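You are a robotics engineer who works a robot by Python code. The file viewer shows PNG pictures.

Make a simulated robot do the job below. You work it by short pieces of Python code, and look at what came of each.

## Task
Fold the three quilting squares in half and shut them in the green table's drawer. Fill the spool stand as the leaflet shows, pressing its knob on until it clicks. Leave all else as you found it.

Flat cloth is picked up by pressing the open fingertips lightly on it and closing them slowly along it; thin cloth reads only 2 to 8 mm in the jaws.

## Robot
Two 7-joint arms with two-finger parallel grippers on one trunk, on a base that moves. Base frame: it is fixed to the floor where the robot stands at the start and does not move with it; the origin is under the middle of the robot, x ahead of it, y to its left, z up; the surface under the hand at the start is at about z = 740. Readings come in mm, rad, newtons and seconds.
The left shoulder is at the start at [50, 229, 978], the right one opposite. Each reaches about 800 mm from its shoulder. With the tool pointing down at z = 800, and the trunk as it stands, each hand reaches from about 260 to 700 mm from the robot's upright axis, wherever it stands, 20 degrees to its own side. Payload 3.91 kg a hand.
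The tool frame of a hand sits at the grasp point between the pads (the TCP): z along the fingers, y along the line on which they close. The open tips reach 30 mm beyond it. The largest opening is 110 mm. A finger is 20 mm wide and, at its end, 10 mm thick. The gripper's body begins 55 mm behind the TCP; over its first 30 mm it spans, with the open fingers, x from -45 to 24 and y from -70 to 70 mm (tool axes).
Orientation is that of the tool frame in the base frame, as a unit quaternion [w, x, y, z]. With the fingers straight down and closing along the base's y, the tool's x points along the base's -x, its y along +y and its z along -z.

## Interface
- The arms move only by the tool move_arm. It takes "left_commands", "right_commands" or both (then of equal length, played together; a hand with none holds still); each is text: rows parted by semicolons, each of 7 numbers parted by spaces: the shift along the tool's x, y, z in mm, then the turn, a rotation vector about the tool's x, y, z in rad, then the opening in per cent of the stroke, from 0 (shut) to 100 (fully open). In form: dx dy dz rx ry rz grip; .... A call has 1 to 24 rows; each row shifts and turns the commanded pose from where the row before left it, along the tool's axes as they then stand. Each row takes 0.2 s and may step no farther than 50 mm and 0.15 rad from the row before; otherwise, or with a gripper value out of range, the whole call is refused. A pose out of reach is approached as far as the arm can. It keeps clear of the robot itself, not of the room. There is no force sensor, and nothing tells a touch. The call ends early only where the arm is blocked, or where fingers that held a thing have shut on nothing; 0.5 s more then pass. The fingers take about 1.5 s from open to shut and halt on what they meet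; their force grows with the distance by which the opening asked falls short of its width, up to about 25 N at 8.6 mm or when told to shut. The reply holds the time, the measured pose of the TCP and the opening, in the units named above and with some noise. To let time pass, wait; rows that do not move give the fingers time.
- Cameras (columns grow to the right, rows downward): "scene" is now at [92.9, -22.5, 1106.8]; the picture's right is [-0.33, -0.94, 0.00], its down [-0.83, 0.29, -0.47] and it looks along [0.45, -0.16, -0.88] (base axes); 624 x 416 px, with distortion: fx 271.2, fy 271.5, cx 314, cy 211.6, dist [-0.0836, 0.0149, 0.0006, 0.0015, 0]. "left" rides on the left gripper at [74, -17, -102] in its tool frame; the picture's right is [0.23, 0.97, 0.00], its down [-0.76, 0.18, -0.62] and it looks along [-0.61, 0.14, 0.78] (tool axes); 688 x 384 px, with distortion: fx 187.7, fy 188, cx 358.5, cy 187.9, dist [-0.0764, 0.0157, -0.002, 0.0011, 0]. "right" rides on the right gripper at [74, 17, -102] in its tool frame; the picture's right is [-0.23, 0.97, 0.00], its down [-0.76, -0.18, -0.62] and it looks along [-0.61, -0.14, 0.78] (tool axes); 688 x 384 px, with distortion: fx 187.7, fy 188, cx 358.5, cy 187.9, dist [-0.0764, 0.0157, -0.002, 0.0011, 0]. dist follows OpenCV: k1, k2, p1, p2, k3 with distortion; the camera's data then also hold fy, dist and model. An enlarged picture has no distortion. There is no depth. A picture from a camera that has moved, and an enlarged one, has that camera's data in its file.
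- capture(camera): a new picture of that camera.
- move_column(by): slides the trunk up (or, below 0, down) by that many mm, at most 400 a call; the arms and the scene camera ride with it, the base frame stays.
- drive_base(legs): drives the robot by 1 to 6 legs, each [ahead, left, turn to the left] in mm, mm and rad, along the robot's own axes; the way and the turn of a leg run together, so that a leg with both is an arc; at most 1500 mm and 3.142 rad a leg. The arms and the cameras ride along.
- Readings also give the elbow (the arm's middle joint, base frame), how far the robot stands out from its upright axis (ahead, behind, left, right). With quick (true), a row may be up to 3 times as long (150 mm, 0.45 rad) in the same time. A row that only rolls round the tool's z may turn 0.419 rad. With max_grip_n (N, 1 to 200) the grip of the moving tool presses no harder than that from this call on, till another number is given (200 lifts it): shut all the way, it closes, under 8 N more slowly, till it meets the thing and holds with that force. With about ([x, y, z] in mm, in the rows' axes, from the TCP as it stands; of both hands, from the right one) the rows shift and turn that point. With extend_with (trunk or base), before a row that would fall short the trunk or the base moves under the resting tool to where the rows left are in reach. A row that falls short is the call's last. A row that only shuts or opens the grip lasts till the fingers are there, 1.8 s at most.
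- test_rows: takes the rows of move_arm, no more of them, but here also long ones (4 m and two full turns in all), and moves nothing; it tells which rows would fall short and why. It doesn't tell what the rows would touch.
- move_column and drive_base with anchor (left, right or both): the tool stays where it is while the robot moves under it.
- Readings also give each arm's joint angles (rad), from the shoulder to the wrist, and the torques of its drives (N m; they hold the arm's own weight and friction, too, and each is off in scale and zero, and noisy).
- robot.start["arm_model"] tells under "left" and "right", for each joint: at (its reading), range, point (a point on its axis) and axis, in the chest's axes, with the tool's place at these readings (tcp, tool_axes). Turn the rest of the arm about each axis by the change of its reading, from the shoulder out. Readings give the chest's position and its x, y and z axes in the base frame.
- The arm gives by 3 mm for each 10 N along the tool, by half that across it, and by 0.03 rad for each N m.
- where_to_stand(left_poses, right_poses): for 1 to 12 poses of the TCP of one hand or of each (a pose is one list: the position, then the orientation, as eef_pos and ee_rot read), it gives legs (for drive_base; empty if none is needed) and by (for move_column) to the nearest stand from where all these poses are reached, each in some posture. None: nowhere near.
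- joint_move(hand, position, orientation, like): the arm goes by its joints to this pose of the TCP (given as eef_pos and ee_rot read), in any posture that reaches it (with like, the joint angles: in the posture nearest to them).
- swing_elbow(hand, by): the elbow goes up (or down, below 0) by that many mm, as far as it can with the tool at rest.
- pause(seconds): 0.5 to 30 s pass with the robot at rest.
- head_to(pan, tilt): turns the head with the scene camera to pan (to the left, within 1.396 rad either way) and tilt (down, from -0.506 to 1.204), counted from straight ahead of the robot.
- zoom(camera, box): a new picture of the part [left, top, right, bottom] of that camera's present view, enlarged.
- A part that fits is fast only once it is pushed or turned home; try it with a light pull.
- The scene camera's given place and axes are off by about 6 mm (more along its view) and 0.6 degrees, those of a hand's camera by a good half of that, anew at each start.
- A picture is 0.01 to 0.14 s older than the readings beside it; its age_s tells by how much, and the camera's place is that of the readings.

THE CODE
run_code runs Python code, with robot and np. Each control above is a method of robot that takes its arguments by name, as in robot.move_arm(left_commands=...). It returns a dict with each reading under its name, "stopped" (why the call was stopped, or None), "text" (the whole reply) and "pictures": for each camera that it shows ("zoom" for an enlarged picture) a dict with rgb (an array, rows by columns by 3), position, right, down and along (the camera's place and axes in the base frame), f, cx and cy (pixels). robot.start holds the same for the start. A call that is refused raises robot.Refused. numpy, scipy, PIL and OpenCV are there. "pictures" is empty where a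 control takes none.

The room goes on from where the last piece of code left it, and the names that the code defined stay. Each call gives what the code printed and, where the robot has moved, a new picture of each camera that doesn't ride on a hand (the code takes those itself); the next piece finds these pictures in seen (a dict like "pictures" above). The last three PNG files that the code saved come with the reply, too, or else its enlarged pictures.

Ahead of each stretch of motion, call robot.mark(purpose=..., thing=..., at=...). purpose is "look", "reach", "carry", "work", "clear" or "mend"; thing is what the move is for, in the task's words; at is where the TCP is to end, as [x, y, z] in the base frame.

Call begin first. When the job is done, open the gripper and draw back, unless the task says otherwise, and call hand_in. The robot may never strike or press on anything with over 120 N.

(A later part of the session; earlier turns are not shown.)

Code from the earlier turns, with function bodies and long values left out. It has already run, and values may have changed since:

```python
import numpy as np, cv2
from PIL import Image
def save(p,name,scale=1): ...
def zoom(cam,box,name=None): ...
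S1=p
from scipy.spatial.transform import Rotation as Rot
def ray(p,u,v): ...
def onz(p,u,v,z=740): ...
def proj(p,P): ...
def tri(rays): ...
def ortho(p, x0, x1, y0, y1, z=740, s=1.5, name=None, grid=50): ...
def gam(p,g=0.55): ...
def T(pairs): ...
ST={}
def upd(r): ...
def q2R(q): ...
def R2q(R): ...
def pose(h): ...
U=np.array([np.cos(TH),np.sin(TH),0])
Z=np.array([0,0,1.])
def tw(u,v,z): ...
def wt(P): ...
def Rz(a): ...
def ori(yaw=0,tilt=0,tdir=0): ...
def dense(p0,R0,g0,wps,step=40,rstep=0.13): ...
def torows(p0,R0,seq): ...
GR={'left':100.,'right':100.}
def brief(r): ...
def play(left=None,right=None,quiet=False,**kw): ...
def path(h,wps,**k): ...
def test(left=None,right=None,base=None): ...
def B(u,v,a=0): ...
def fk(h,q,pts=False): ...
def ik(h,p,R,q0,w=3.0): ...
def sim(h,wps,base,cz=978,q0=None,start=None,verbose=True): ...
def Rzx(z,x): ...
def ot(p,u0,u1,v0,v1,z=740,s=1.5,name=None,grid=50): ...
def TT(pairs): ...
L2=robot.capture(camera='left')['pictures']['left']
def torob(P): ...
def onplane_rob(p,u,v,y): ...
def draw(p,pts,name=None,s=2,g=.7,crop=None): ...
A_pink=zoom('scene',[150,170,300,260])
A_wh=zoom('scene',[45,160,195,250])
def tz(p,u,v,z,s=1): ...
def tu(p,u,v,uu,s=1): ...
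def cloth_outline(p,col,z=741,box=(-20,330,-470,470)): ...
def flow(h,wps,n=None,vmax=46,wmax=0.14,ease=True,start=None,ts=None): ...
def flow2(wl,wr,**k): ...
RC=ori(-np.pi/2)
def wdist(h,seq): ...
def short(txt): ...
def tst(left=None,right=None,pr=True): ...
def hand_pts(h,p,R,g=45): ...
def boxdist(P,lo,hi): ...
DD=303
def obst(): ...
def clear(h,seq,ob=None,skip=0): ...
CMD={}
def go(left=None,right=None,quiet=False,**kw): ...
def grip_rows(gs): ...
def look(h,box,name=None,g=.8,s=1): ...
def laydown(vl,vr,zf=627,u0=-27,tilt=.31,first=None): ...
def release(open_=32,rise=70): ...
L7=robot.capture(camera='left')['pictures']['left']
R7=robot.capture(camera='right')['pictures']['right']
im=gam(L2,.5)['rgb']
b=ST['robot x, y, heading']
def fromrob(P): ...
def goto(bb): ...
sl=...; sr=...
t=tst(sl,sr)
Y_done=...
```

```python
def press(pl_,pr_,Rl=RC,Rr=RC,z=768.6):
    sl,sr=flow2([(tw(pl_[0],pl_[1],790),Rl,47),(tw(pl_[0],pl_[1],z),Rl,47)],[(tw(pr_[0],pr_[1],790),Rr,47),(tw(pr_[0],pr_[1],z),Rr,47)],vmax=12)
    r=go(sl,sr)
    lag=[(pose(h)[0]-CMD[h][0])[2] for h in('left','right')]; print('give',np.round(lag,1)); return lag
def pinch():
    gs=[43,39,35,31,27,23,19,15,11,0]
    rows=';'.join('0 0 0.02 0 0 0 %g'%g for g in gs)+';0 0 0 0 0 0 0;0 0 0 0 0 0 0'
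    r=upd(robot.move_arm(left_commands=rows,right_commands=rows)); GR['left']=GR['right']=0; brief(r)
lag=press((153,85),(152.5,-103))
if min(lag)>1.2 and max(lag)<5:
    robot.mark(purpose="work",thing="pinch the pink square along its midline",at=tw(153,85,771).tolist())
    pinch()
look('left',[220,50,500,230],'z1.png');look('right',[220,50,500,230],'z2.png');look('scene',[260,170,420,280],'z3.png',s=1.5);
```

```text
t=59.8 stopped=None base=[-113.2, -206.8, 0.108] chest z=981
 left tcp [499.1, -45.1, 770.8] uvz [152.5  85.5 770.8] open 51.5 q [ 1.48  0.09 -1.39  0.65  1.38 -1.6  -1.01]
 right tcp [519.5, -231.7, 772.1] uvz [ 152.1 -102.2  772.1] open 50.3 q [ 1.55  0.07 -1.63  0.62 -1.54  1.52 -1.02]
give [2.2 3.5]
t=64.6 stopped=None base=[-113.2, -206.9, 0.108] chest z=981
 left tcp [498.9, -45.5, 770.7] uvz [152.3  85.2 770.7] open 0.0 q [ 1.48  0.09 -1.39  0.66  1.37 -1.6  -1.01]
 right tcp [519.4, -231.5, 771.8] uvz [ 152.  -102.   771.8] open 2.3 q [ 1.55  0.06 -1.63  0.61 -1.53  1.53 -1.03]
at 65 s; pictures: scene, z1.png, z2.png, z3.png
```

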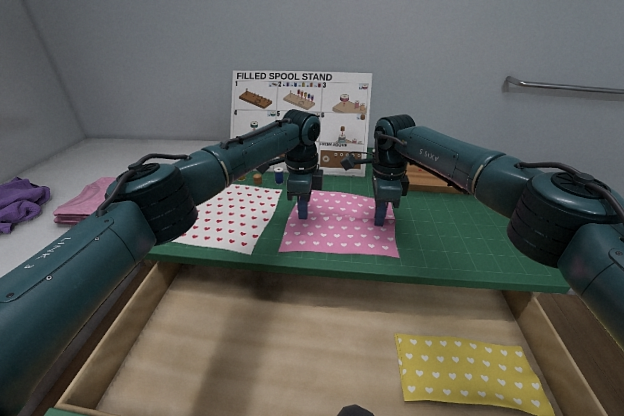

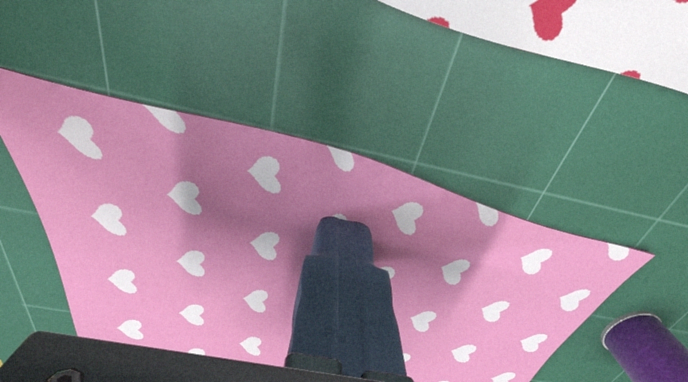

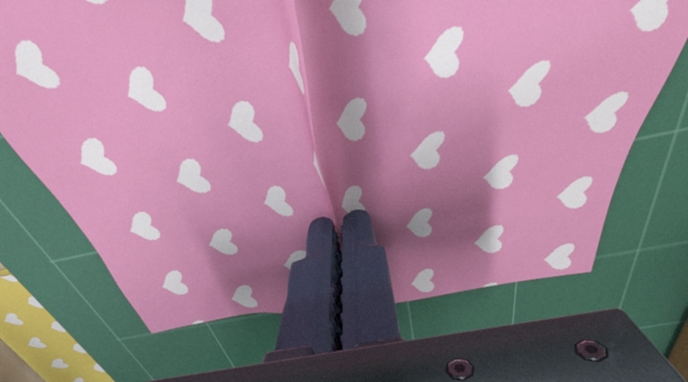

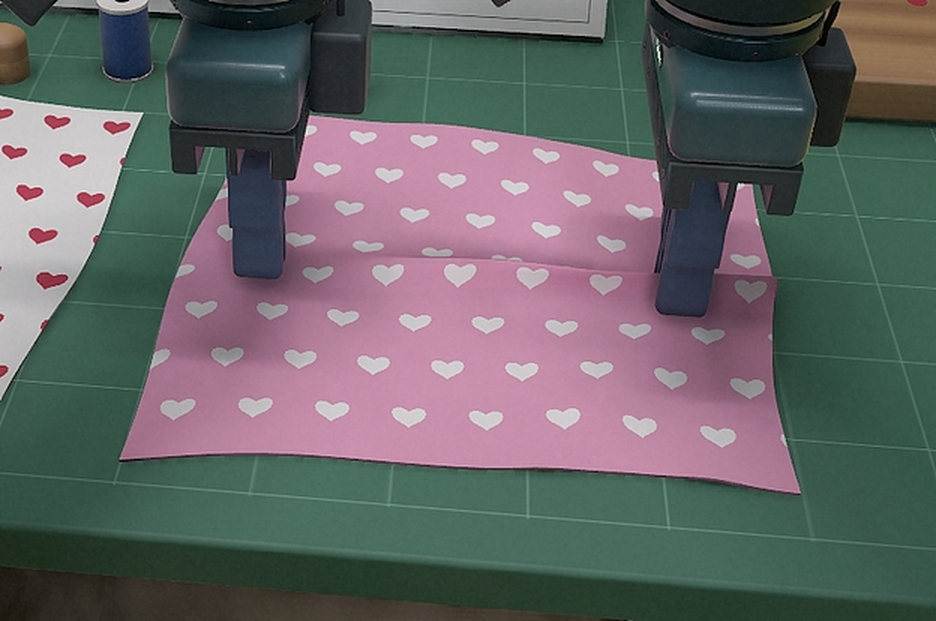

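```python
robot.mark(purpose="mend",thing="pinch the pink square again with the left hand",at=tw(152,85,771).tolist())
p,R=pose('left')
go(left=[(p+Z*8,R,0),(p+Z*12,R,25),(p+Z*12,R,50),(p+Z*12.1,R,50),(p+Z*12,R,50)])
L8=robot.capture(camera='left')['pictures']['left']; R8=robot.capture(camera='right')['pictures']['right']
a=ot(L8,0,320,-160,160,s=2,z=741); c=ot(R8,0,320,-160,160,s=2,z=741); Image.fromarray(np.hstack([a,c])).save('o1.png')
```

```text
t=66.9 stopped=None base=[-113.2, -206.9, 0.108] chest z=981
 left tcp [500.0, -45.0, 780.4] uvz [153.4  85.5 780.4] open 55.0 q [ 1.49  0.08 -1.38  0.64  1.38 -1.62 -1.02]
 right tcp [519.4, -231.5, 771.8] uvz [ 152.  -102.   771.8] open 2.3 q [ 1.55  0.06 -1.63  0.61 -1.53  1.53 -1.03]
at 67 s; pictures: scene, o1.png
```

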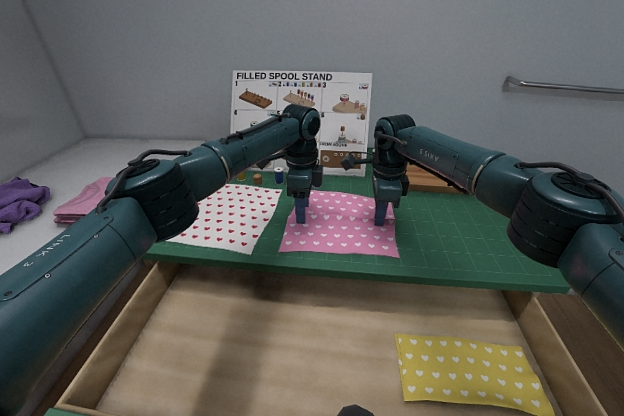

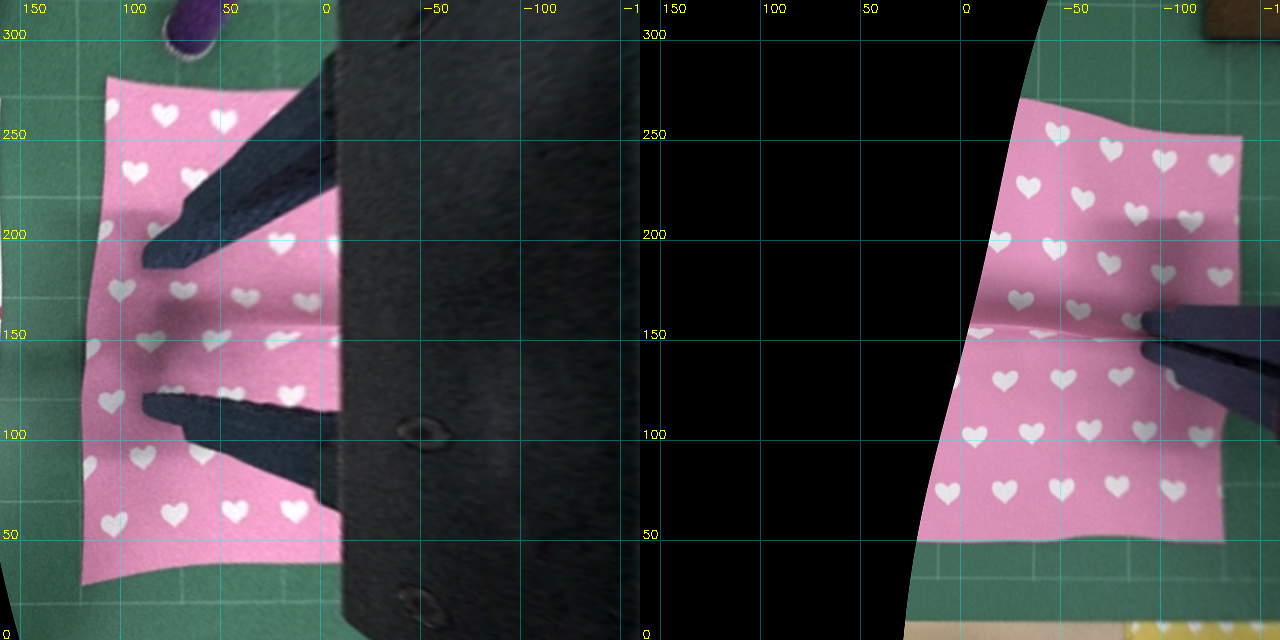

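```python
r=go(left=path('left',[(tw(155.5,83,767.3),RC,50,2)]))
print('give',(pose('left')[0]-CMD['left'][0]).round(1))
r=upd(robot.move_arm(left_commands=grip_rows([43,36,29,22,15,0]))); GR['left']=0; brief(r)
look('left',[220,50,500,230],'z1.png');look('scene',[260,170,420,280],'z3.png',s=1.5);
```

```text
t=67.4 stopped=None base=[-113.2, -206.8, 0.108] chest z=981
 left tcp [501.8, -46.9, 770.6] uvz [155.   83.4 770.6] open 55.0 q [ 1.48  0.06 -1.38  0.6   1.37 -1.6  -1.03]
 right tcp [519.3, -231.5, 771.9] uvz [ 151.9 -102.   771.9] open 2.3 q [ 1.55  0.06 -1.63  0.61 -1.53  1.53 -1.03]
give [-0.5  0.4  3.3]
t=70.2 stopped=None base=[-113.2, -206.9, 0.108] chest z=981
 left tcp [501.9, -48.4, 770.7] uvz [154.9  81.9 770.7] open 10.9 q [ 1.48  0.06 -1.38  0.6   1.36 -1.6  -1.03]
 right tcp [519.3, -231.5, 771.9] uvz [ 151.9 -102.   771.9] open 2.3 q [ 1.55  0.06 -1.63  0.61 -1.53  1.53 -1.03]
at 70 s; pictures: scene, z1.png, z3.png
```

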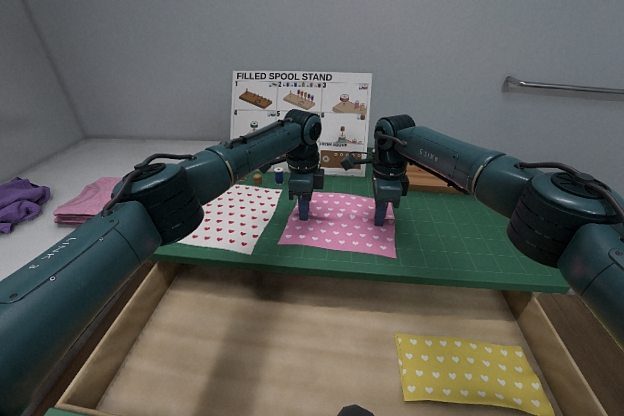

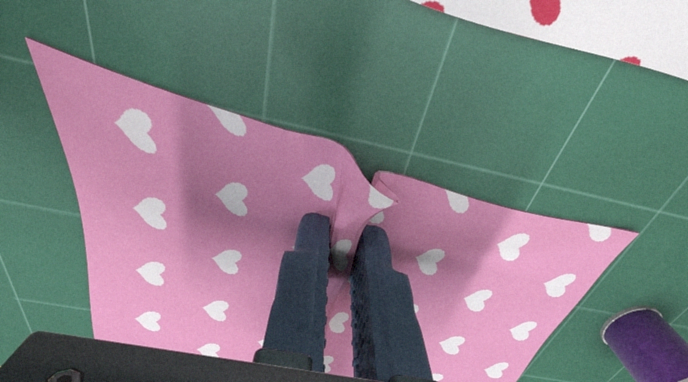

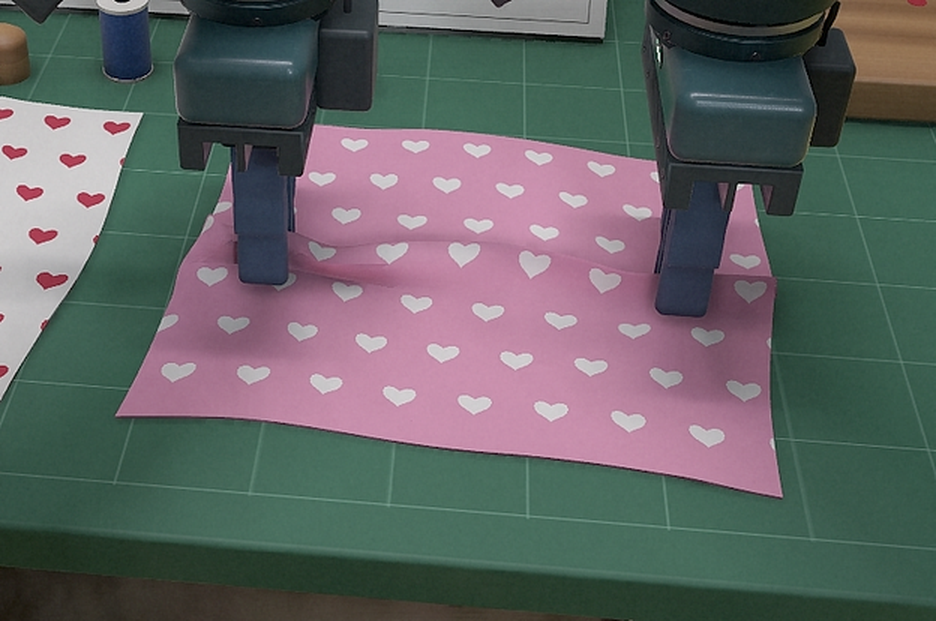

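```python
rr=robot.capture(camera='left'); L8=rr['pictures']['left']; print(rr.get('left_opening'))
a=ot(L8,0,320,-160,160,s=2.5,z=741,name='o1.png')
look('left',[320,110,410,190],'z1.png',s=1.5);look('scene',[280,190,340,235],'z3.png',s=1.5);
```

```text
None
at 70 s; pictures: o1.png, z1.png, z3.png
```

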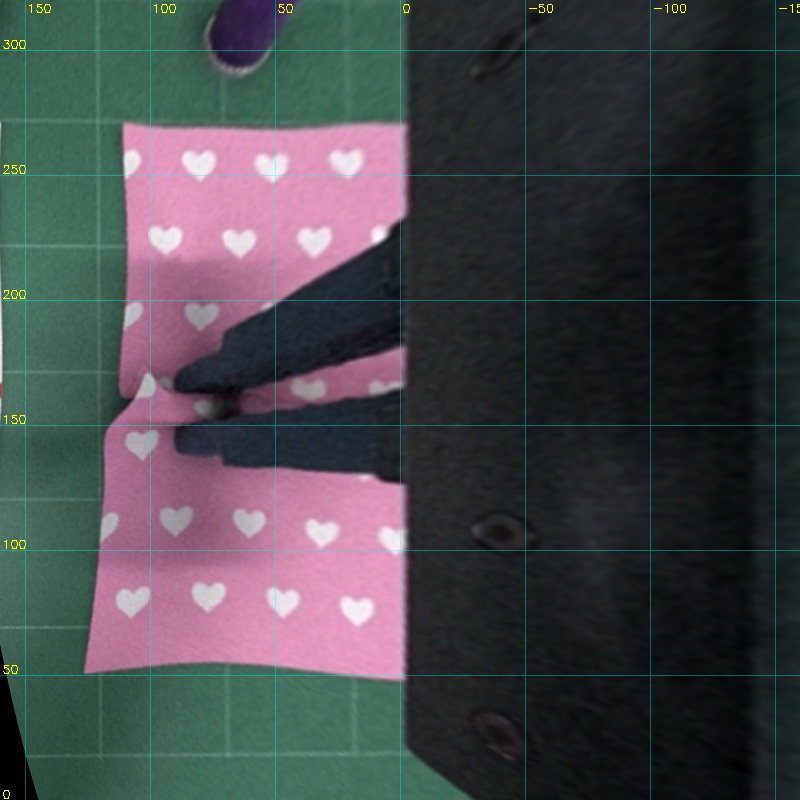

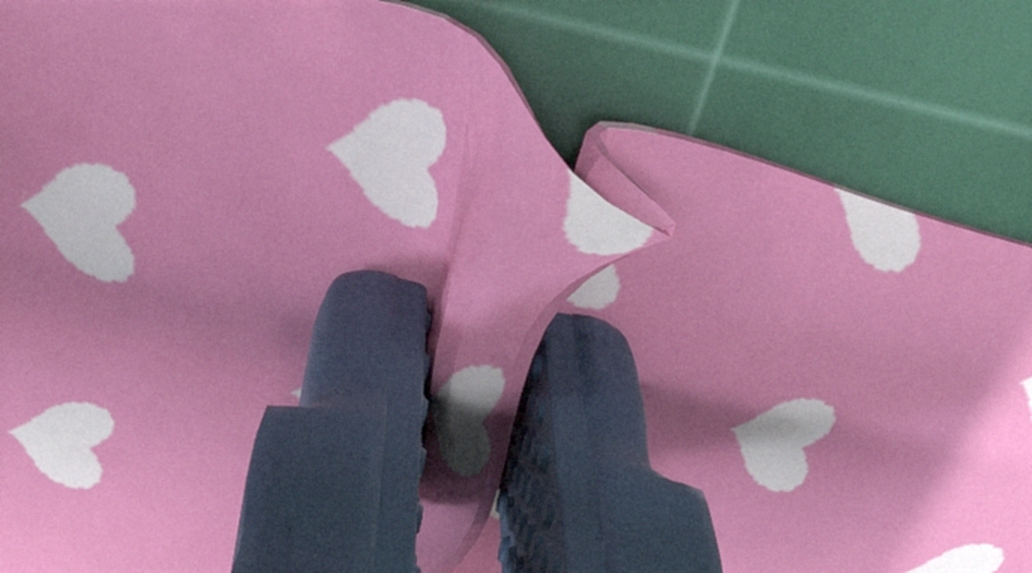

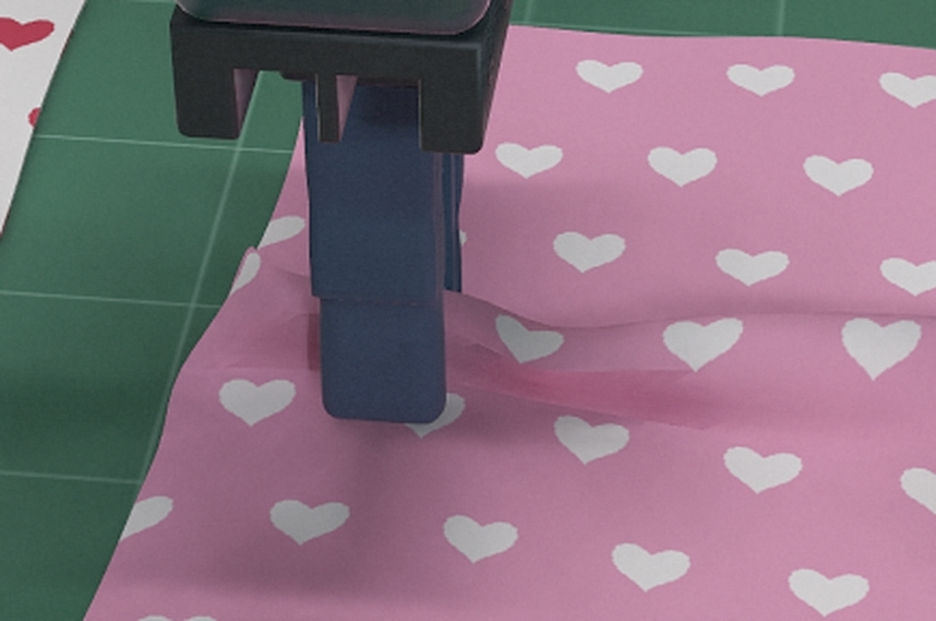

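```python
p,R=pose('left')
go(left=[(p+Z*5,R,22),(p+Z*9+U*3,R,33),(p+Z*10+U*6,R,33),(p+Z*10.1+U*6,R,33)])
L8=robot.capture(camera='left')['pictures']['left']
a=ot(L8,0,320,-160,160,s=2.5,z=741,name='o1.png')
look('left',[300,100,430,200],'z1.png',s=1.5);
```

```text
t=71.5 stopped=None base=[-113.2, -206.9, 0.108] chest z=981
 left tcp [507.7, -47.2, 777.5] uvz [160.8  82.5 777.5] open 35.9 q [ 1.49  0.03 -1.37  0.53  1.36 -1.6  -1.08]
 right tcp [519.4, -231.5, 771.8] uvz [ 152.  -102.   771.8] open 2.3 q [ 1.55  0.06 -1.63  0.61 -1.53  1.53 -1.03]
at 71 s; pictures: scene, o1.png, z1.png
```

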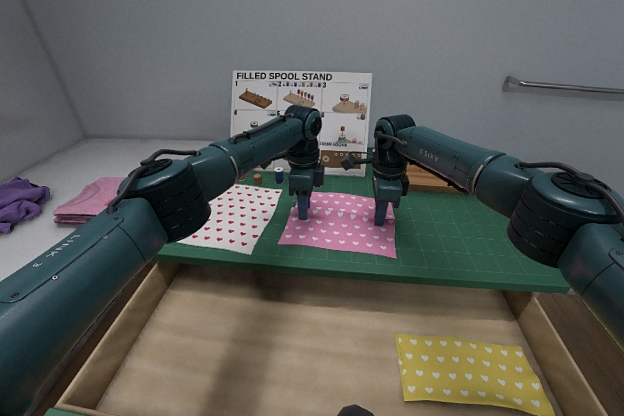

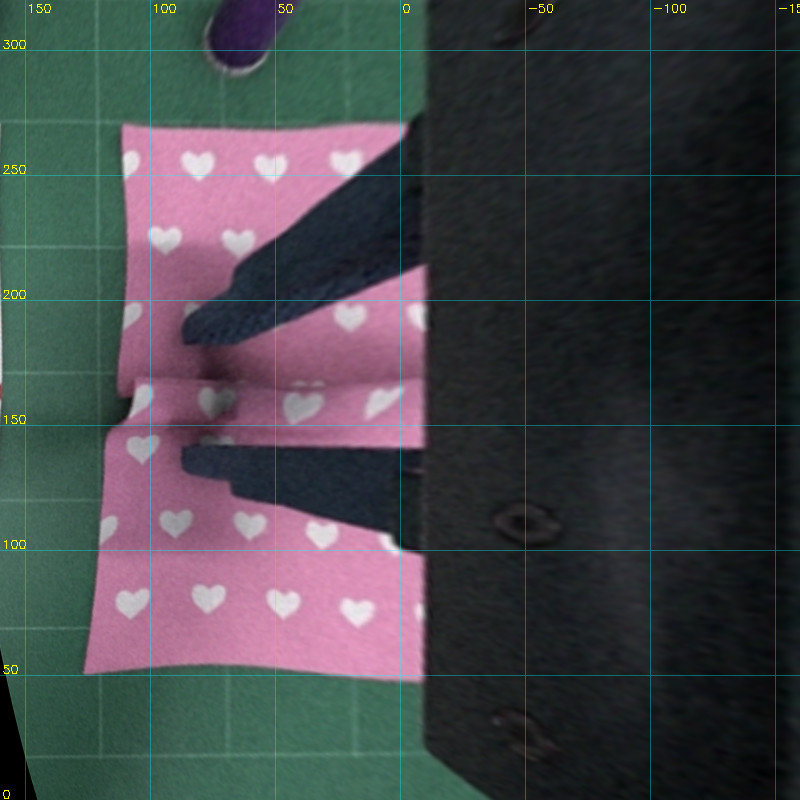

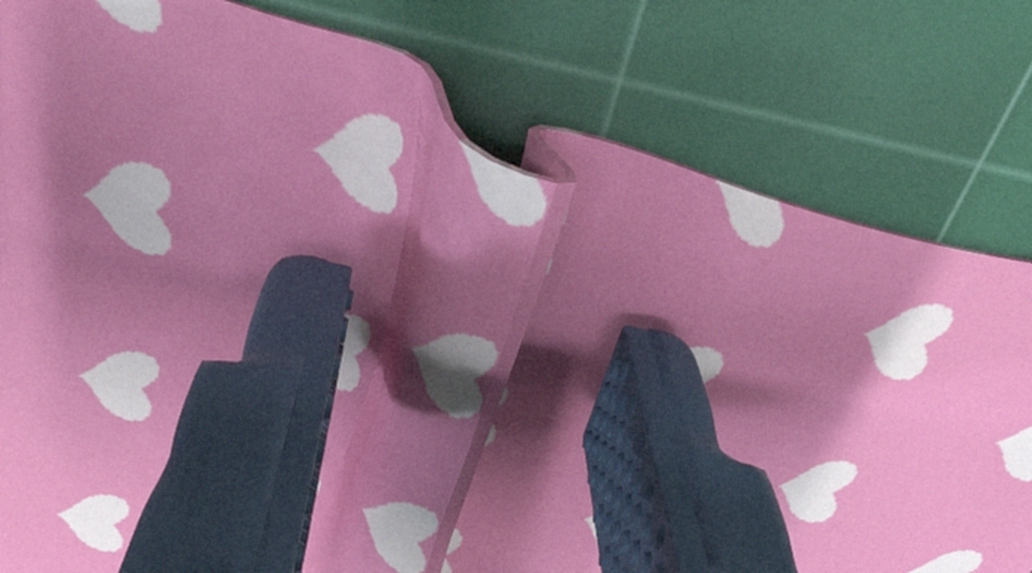

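```python
r=go(left=path('left',[(tw(161.3,82.5,768.2),RC,33,2)]),quiet=True)
print('give',(pose('left')[0]-CMD['left'][0]).round(1))
r=upd(robot.move_arm(left_commands=grip_rows([27,21,15,10,0]))); GR['left']=0; brief(r)
L8=robot.capture(camera='left')['pictures']['left']
a=ot(L8,0,320,-160,160,s=2.5,z=741,name='o1.png')
look('left',[300,100,430,200],'z1.png',s=1.5);look('scene',[260,170,420,280],'z3.png',s=1.5);
```

```text
give [0.  0.1 2.6]
t=78.8 stopped=None base=[-113.2, -206.9, 0.108] chest z=981
 left tcp [508.4, -47.3, 770.7] uvz [161.5  82.3 770.7] open 3.1 q [ 1.48  0.02 -1.37  0.52  1.35 -1.59 -1.07]
 right tcp [519.3, -231.5, 771.8] uvz [ 151.9 -102.   771.8] open 2.3 q [ 1.55  0.06 -1.63  0.61 -1.53  1.53 -1.03]
at 79 s; pictures: scene, o1.png, z1.png, z3.png
```

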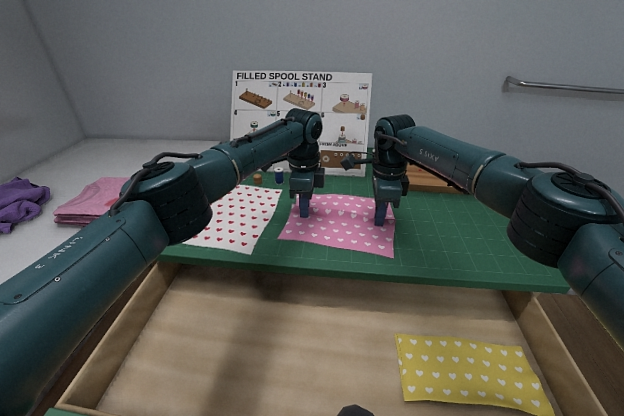

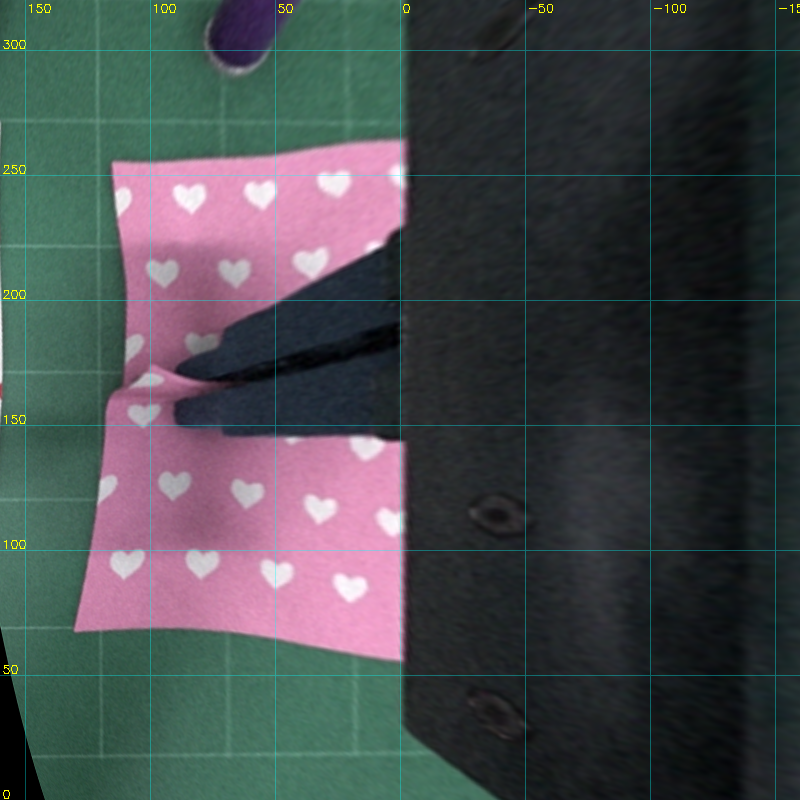

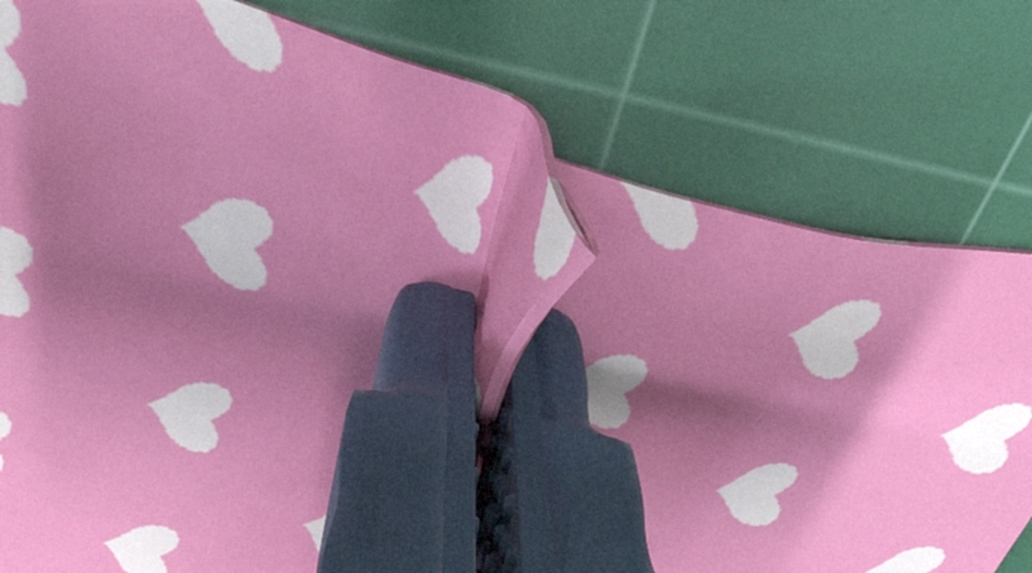

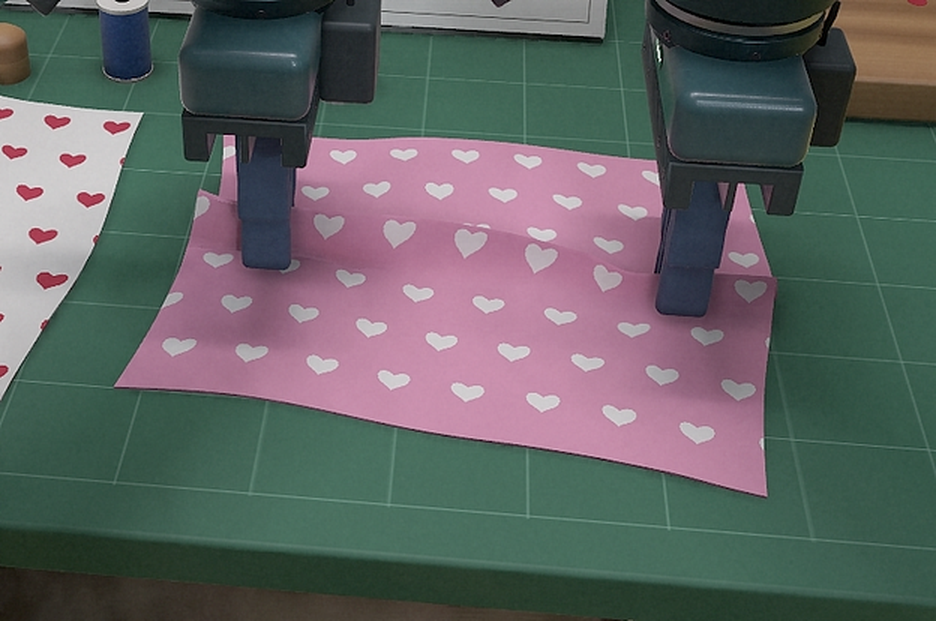

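```python
print('yellow corners',[tz(Y_done,a,b,629,1.5) for a,b in[(118,450),(200,167),(741,241),(777,571)]])
robot.mark(purpose="work",thing="fold the pink square in half",at=tw(70,90,900).tolist())
sl,sr=flow2([(tw(152,83,827),RC,0),(tw(128,86,886),RC,0),(tw(70,92,901),RC,0)],[(tw(146,-101,835),RC,0),(tw(124,-98,896),RC,0),(tw(70,-92,911),RC,0)],vmax=20)
t=tst(sl,sr)
if t.startswith('every'):
    r=go(sl,sr)
    look('left',[200,20,520,240],'z1.png');pz=look('scene',[240,130,440,280],'z3.png',s=1.5);
```

```text
yellow corners [array([-184.5, -126.5,  629. ]), array([ -63.8, -125. ,  629. ]), array([ -70.6, -374.1,  629. ]), array([-194.9, -377.1,  629. ])]
every row is in reach
t=81.6 stopped=None base=[-113.2, -206.9, 0.108] chest z=981
 left tcp [417.5, -46.4, 898.3] uvz [ 71.3  93.3 898.3] open 2.7 q [ 1.66  0.35 -1.36  1.23  1.58 -1.83 -0.67]
 right tcp [436.6, -231.7, 908.3] uvz [ 69.7 -93.  908.3] open 2.3 q [ 1.78  0.3  -1.52  1.19 -1.43  1.74 -0.68]
at 82 s; pictures: scene, z1.png, z3.png
```

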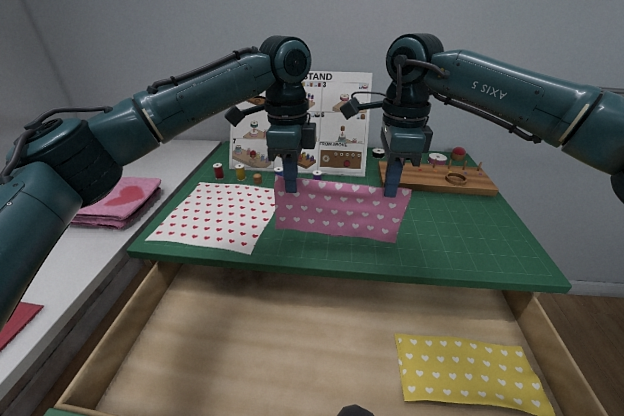

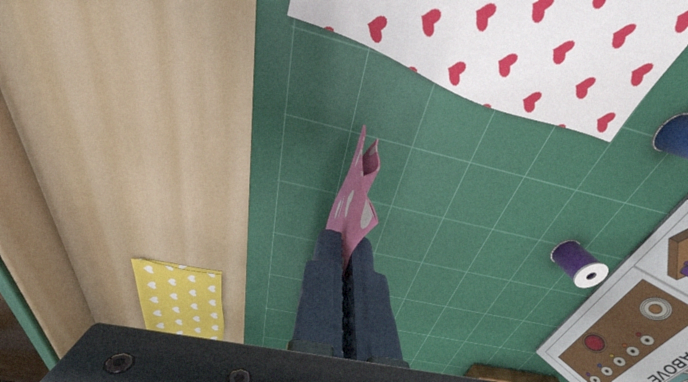

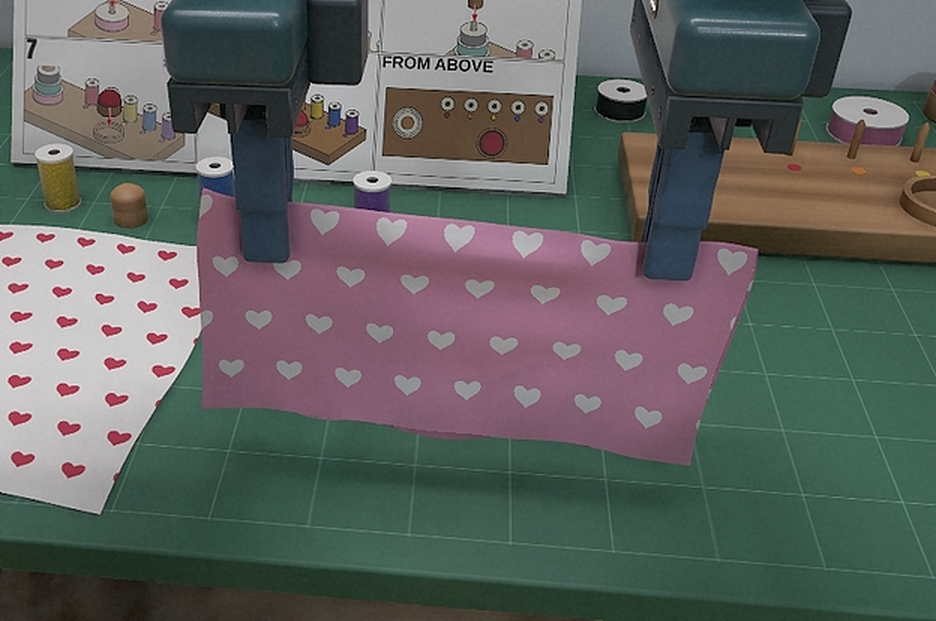

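```python
E={nm:tu(pz,a,b,70,1.5) for nm,(a,b) in {'TL':(203,190),'TR':(757,248),'BL':(203,408),'BR':(690,465)}.items()}; print(E)
dv=-121-min(E['TR'][1],E['BR'][1]); print(dv)
def laypath(v,L=120,zf=627,u0=-27,tilt=.31):
    w=[]; k=L/120
    for du,z,t in[(-4,L+115,0),(0,L+30,0),(15,L-2,.03),(50*k,85*k,.12),(88*k,48*k,.7*tilt),(L+2,18,tilt-.02),(L+17,9,tilt)]:
        R=ori(-np.pi/2,t); w.append((tw(u0-du,v,zf+z)-R[:,2]*30,R,0))
    return w
sl,sr=flow2(laypath(93+dv,L=105,tilt=.42),laypath(-92.5+dv,L=117),vmax=20); print(len(sl)); t=tst(sl,sr); cl,cr=clear('left',sl),clear('right',sr); print(cl,cr)
if t.startswith('every') and min(cl['front'],cr['front'])>5 and abs(dv)<20:
    robot.mark(purpose="carry",thing="folded pink square into the drawer",at=sl[-1][0].tolist())
    r=go(sl,sr)
    look('left',[200,20,600,280],'z1.png');look('right',[200,20,600,280],'z2.png');look('scene',[200,270,430,416],'z3.png',s=1.5);
```

```text
{'TL': array([ 70., 122., 898.]), 'TR': array([  70. , -123.9,  884.8]), 'BL': array([ 70. , 133.4, 767.4]), 'BR': array([  70. , -118.6,  753.5])}
2.9000000000000057
21
every row is in reach
{'front': 12, 'table': 16, 'wallR': 442, 'wallL': 191, 'floor': 4, 'handle': 49} {'front': 13, 'table': 22, 'wallR': 257, 'wallL': 377, 'floor': 5, 'handle': 48}
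t=87.7 stopped=None base=[-113.2, -206.9, 0.108] chest z=982
 left tcp [185.4, -69.1, 663.7] uvz [-161.9   96.4  663.7] open 2.7 q [ 1.18  0.64 -1.84  2.38  0.58 -1.58  0.27]
 right tcp [199.2, -254.4, 664.4] uvz [-168.7  -89.3  664.4] open 2.3 q [ 1.35  0.51 -1.93  2.32 -2.33  1.46  0.35]
at 88 s; pictures: scene, z1.png, z2.png, z3.png
```

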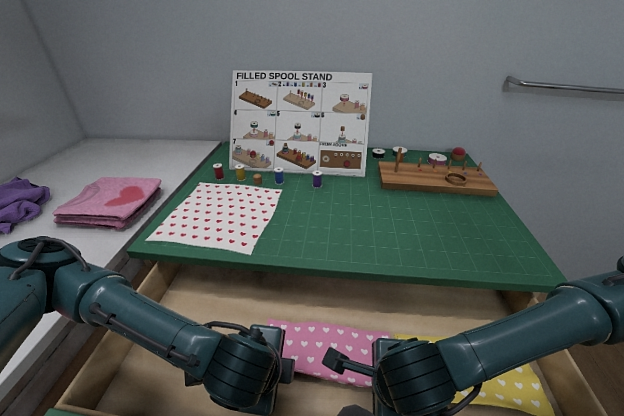

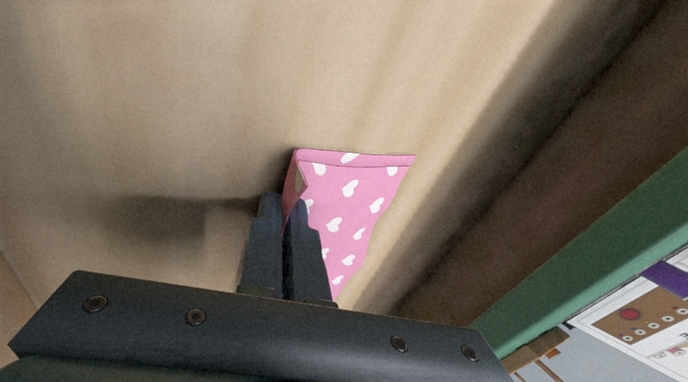

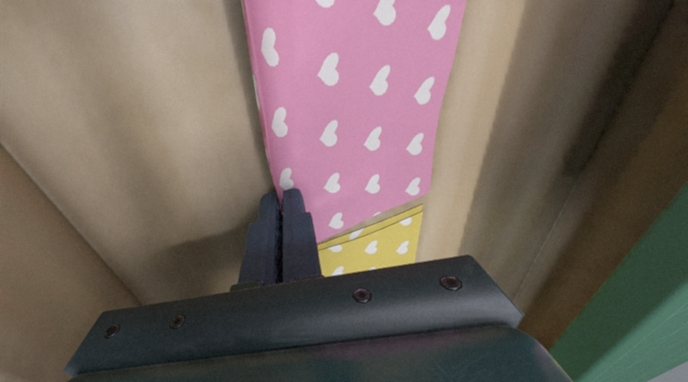

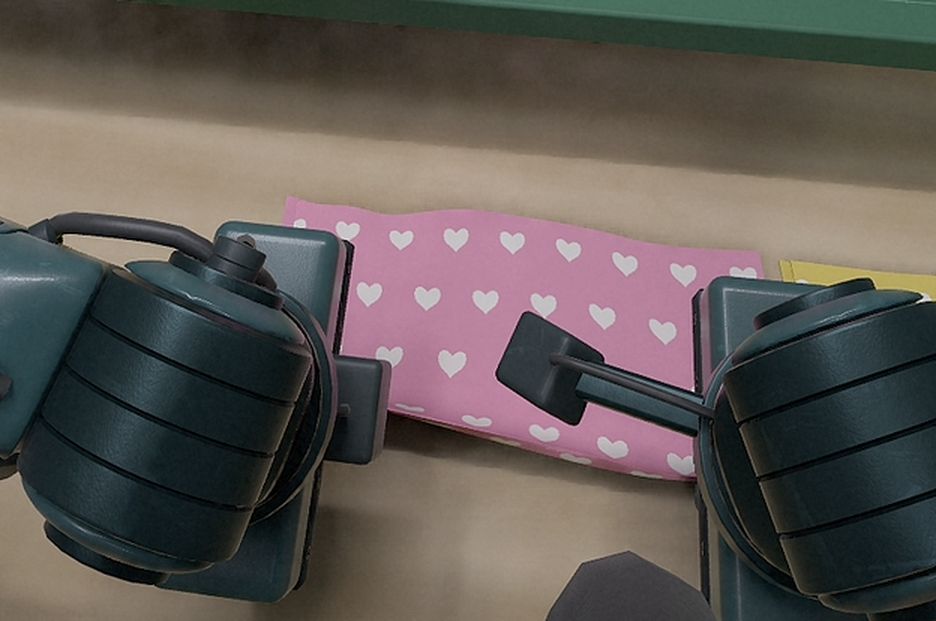

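```python
def release2(tilts,sweep=(26,18),rise=70):
    s={}
    for h,t0,sw in zip(('left','right'),tilts,sweep):
        p,R=pose(h); tip=p+R[:,2]*30; s[h]=[]
        for f,dz,g in[(0,1,20),(0,2,22),(.05,3,22),(.3,5,22),(.65,9,22),(.9,16,22),(1,28,25),(1,48,35),(.7,rise,45)]:
            Rr=ori(-np.pi/2,t0+(.15-t0)*min(f if dz<60 else 1,1)); s[h].append((tip-U*sw*f+Z*dz-Rr[:,2]*30,Rr,g))
    print(clear('left',s['left']),clear('right',s['right']))
    if not tst(s['left'],s['right']).startswith('every'): return s
    robot.mark(purpose="clear",thing="folded square in the drawer",at=s['left'][-1][0].tolist())
    return go(s['left'],s['right'])
r=release2((.42,.31))
look('left',[200,20,600,280],'z1.png');look('right',[200,20,600,280],'z2.png');look('scene',[200,270,430,416],'z3.png',s=1.5);
```

```text
{'front': 12, 'table': 116, 'wallR': 443, 'wallL': 190, 'floor': 1, 'handle': 49} {'front': 15, 'table': 115, 'wallR': 257, 'wallL': 377, 'floor': 3, 'handle': 50}
every row is in reach
t=90.4 stopped=None base=[-113.2, -206.9, 0.108] chest z=981
 left tcp [175.6, -70.4, 736.5] uvz [-171.8   96.2  736.5] open 49.5 q [ 1.33  0.66 -1.58  2.39  1.18 -1.64  0.15]
 right tcp [190.3, -255.4, 735.6] uvz [-177.7  -89.3  735.6] open 49.9 q [ 1.5   0.55 -1.74  2.36 -1.9   1.5   0.26]
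at 90 s; pictures: scene, z1.png, z2.png, z3.png
```

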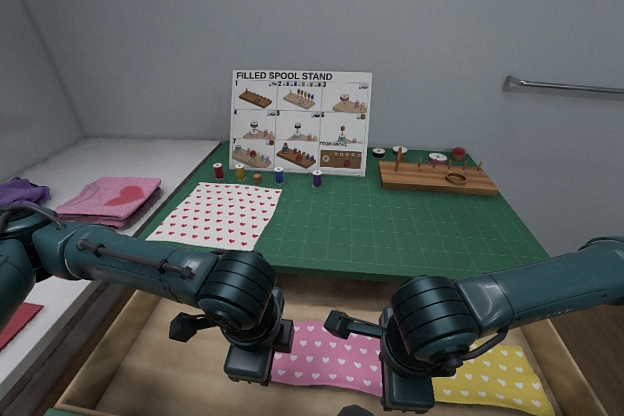

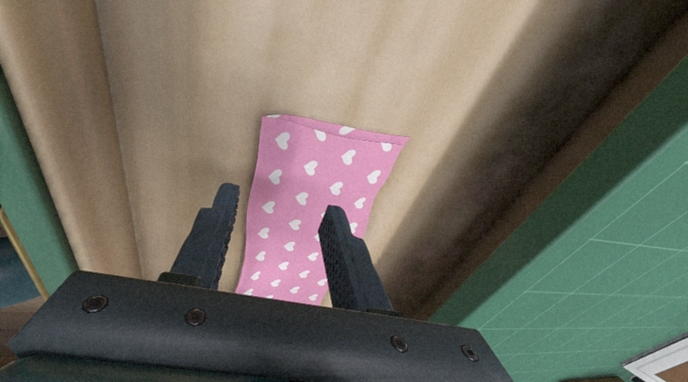

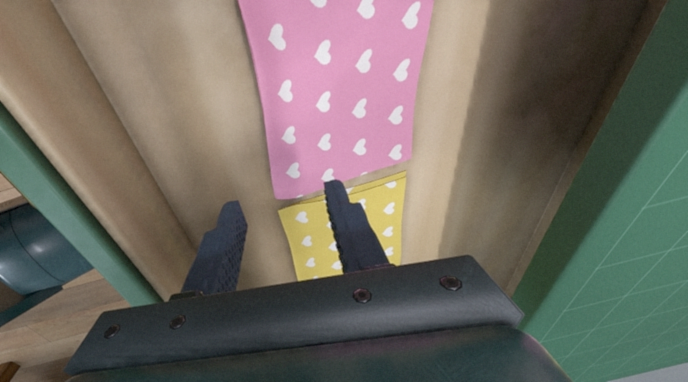

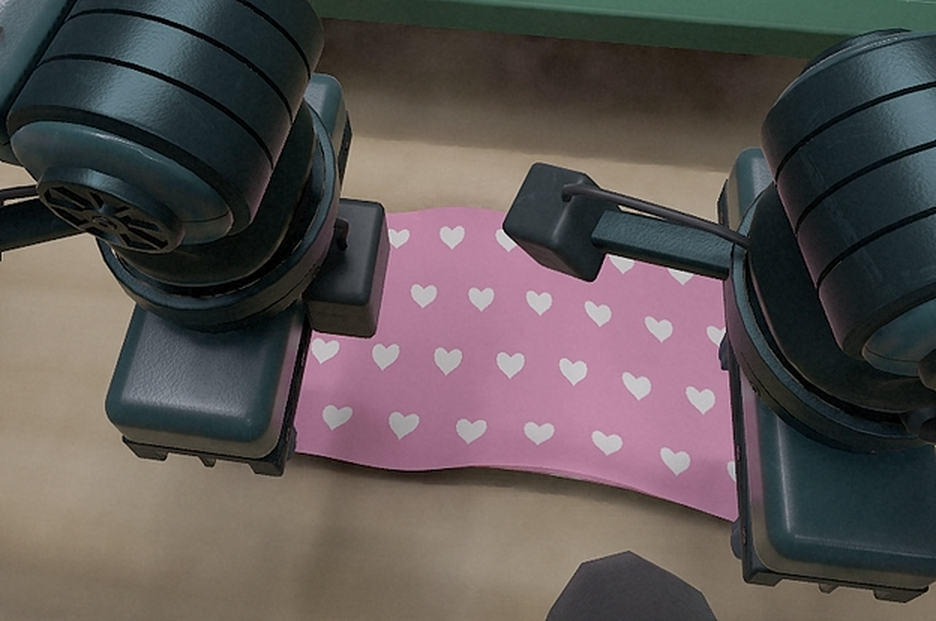

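```python
def pre(bb,P,R):
    """pose to take now so that it is (P,R) after driving to bb"""
    c=ST['robot x, y, heading']; M=Rz(c[2]-bb[2])
    return M@(np.array(P)-np.array([bb[0],bb[1],0]))+np.array([c[0],c[1],0]),M@R
def obst():
    return {'front':([10-DD,-403,612],[33-DD,398,711]),'table':([-5,-456,715],[590,452,740]),'wallR':([20-DD,-403,615],[20,-392,706]),'wallL':([20-DD,386,615],[20,398,706]),'floor':([20-DD,-403,612],[100,398,627]),'handle':([-32-DD,-68,658],[10-DD,60,671]),'white':([-900,460,700],[590,900,750])}
bW=B(-462,168,.08)
aL=pre(bW,tw(135,370,815),RC); aR=pre(bW,tw(125,188,815),RC); print(wt(aL[0]),wt(aR[0]))
robot.mark(purpose="reach",thing="white quilting square",at=tw(153,370,772).tolist())
sl,sr=flow2([(tw(-110,110,800),ori(-np.pi/2,.1),47),(tw(20,135,828),aL[1],47),(aL[0],aL[1],47)],[(tw(-115,-75,800),ori(-np.pi/2,.1),47),(tw(0,-48,828),aR[1],47),(aR[0],aR[1],47)])
t=tst(sl,sr); print(clear('left',sl),clear('right',sr))
if t.startswith('every'):
    go(sl,sr,quiet=True)
    P_done=zoom('scene',[200,290,420,410]); save(P_done,'z1.png',1.5)
    leg=goto(bW); print(leg)
    r=upd(robot.drive_base(legs=[leg])); brief(r); print(wt(r['chest position']))
    L8=robot.capture(camera='left')['pictures']['left']; R8=robot.capture(camera='right')['pictures']['right']
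    a=ot(L8,0,320,140,460,s=2,z=741); c=ot(R8,0,320,140,460,s=2,z=741); Image.fromarray(np.hstack([a,c])).save('o1.png')
```

```text
[137.7500095  144.36420811 815.        ] [112.69577296 -36.18020535 815.        ]
every row is in reach
{'front': 84, 'table': 44, 'wallR': 458, 'wallL': 229, 'floor': 99, 'handle': 123, 'white': 260} {'front': 77, 'table': 44, 'wallR': 279, 'wallL': 386, 'floor': 97, 'handle': 113, 'white': 423}
[18.69108932864156, 174.9068286003673, 0.083]
t=101.2 stopped=None base=[-119.1, -34.8, 0.187] chest z=979
 left tcp [451.0, 231.0, 814.9] uvz [135.3 365.3 814.9] open 52.3 q [ 1.55  0.32 -1.42  0.92  1.47 -1.67 -1.05]
 right tcp [462.2, 48.5, 815.1] uvz [126.2 182.6 815.1] open 49.9 q [ 1.62  0.04 -1.56  0.83 -1.55  1.61 -0.71]
[-460.33304998  163.39768386  978.7       ]
at 101 s; pictures: scene, z1.png, o1.png
```

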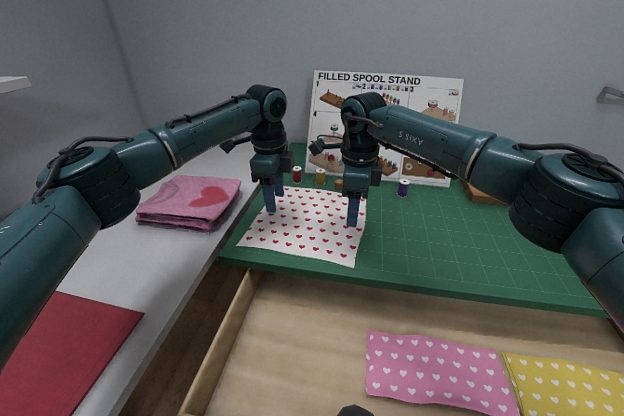

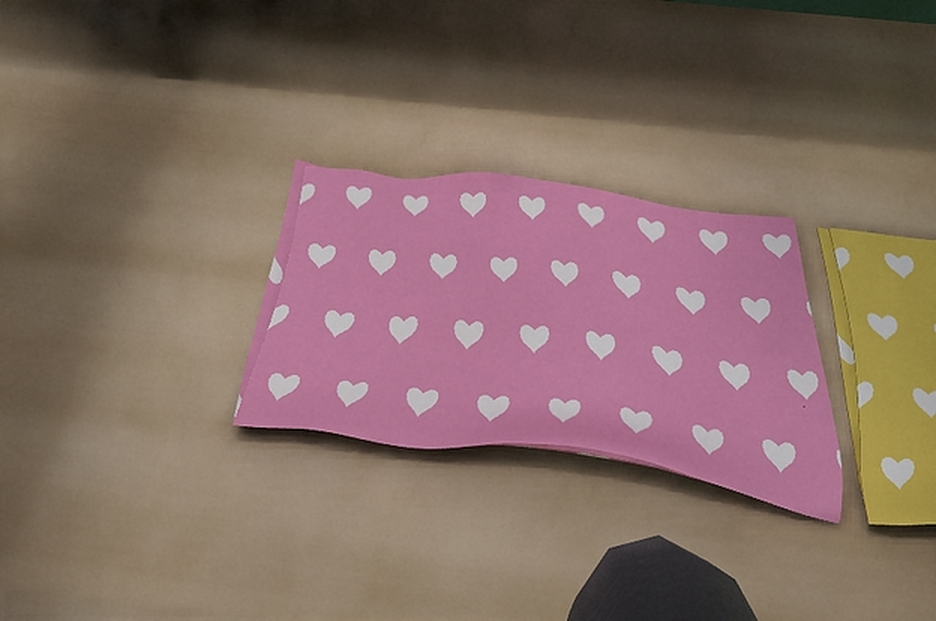

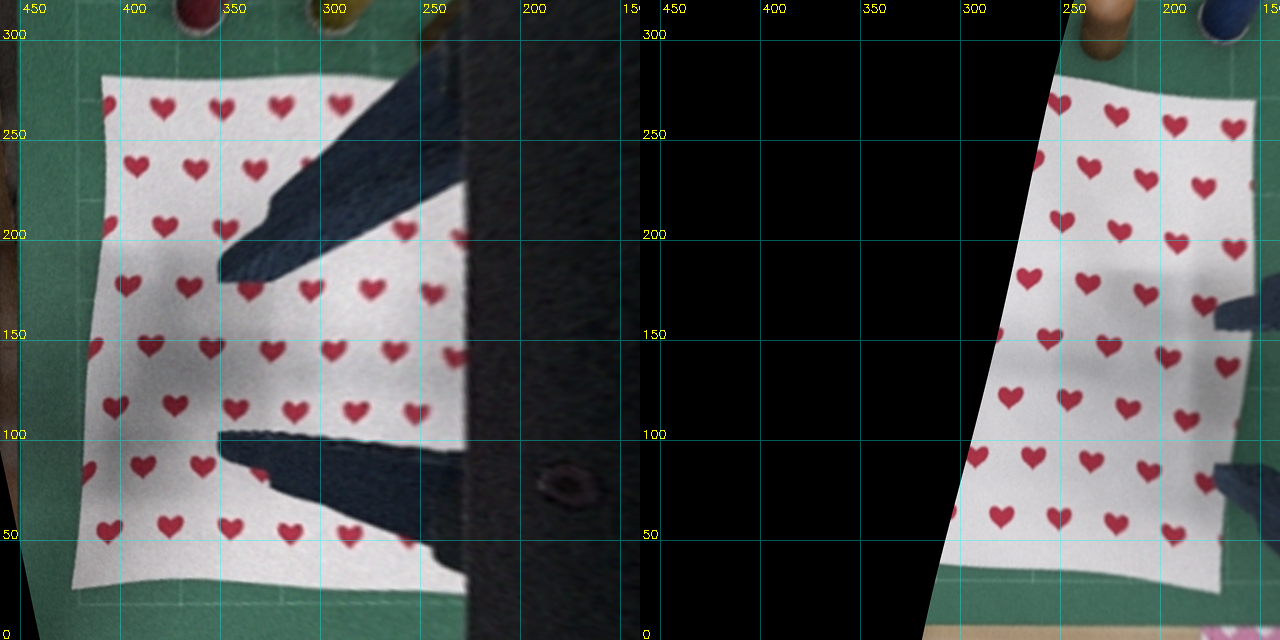

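```python
RW=ori(-np.pi/2-.035)
sl,sr=flow2([(tw(155.5,366,790),RW,47),(tw(155.5,366,767.8),RW,47)],[(tw(148.5,181,790),RW,47),(tw(148.5,181,768.6),RW,47)],vmax=12)
t=tst(sl,sr)
if t.startswith('every'):
    r=go(sl,sr)
    lag=[(pose(h)[0]-CMD[h][0])[2] for h in('left','right')]; print('give',np.round(lag,1),[Rot.from_matrix(pose(h)[1]@RW.T).as_rotvec().round(3) for h in('left','right')])
    if min(lag)>1.8 and max(lag)<5:
        robot.mark(purpose="work",thing="pinch the white square along its midline",at=tw(155,366,771).tolist())
        gs=[41,35,29,23,17,11,0]
        r=upd(robot.move_arm(left_commands=grip_rows(gs),right_commands=grip_rows(gs))); GR['left']=GR['right']=0; brief(r)
    L8=robot.capture(camera='left')['pictures']['left']; R8=robot.capture(camera='right')['pictures']['right']
    a=ot(L8,0,320,140,460,s=2,z=741); c=ot(R8,0,320,140,460,s=2,z=741); Image.fromarray(np.hstack([a,c])).save('o1.png')
    look('scene',[225,170,385,280],'z3.png',s=1.5);
```

```text
every row is in reach
t=102.9 stopped=None base=[-119.2, -34.8, 0.187] chest z=979
 left tcp [470.8, 234.4, 770.7] uvz [155.3 366.4 770.7] open 52.3 q [ 1.49  0.22 -1.43  0.72  1.42 -1.59 -1.19]
 right tcp [484.3, 49.7, 772.2] uvz [148.3 181.4 772.2] open 49.9 q [ 1.54 -0.05 -1.59  0.6  -1.57  1.54 -0.82]
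give [2.9 3.6] [array([0.003, 0.   , 0.005]), array([-0.001,  0.001,  0.005])]
t=110.7 stopped=None base=[-119.2, -34.8, 0.187] chest z=978
 left tcp [471.2, 233.3, 770.5] uvz [155.6 365.3 770.5] open 4.3 q [ 1.49  0.22 -1.43  0.72  1.43 -1.59 -1.19]
 right tcp [483.0, 50.4, 772.4] uvz [147.1 182.2 772.4] open 5.1 q [ 1.54 -0.04 -1.59  0.61 -1.57  1.54 -0.8 ]
at 111 s; pictures: scene, o1.png, z3.png
```

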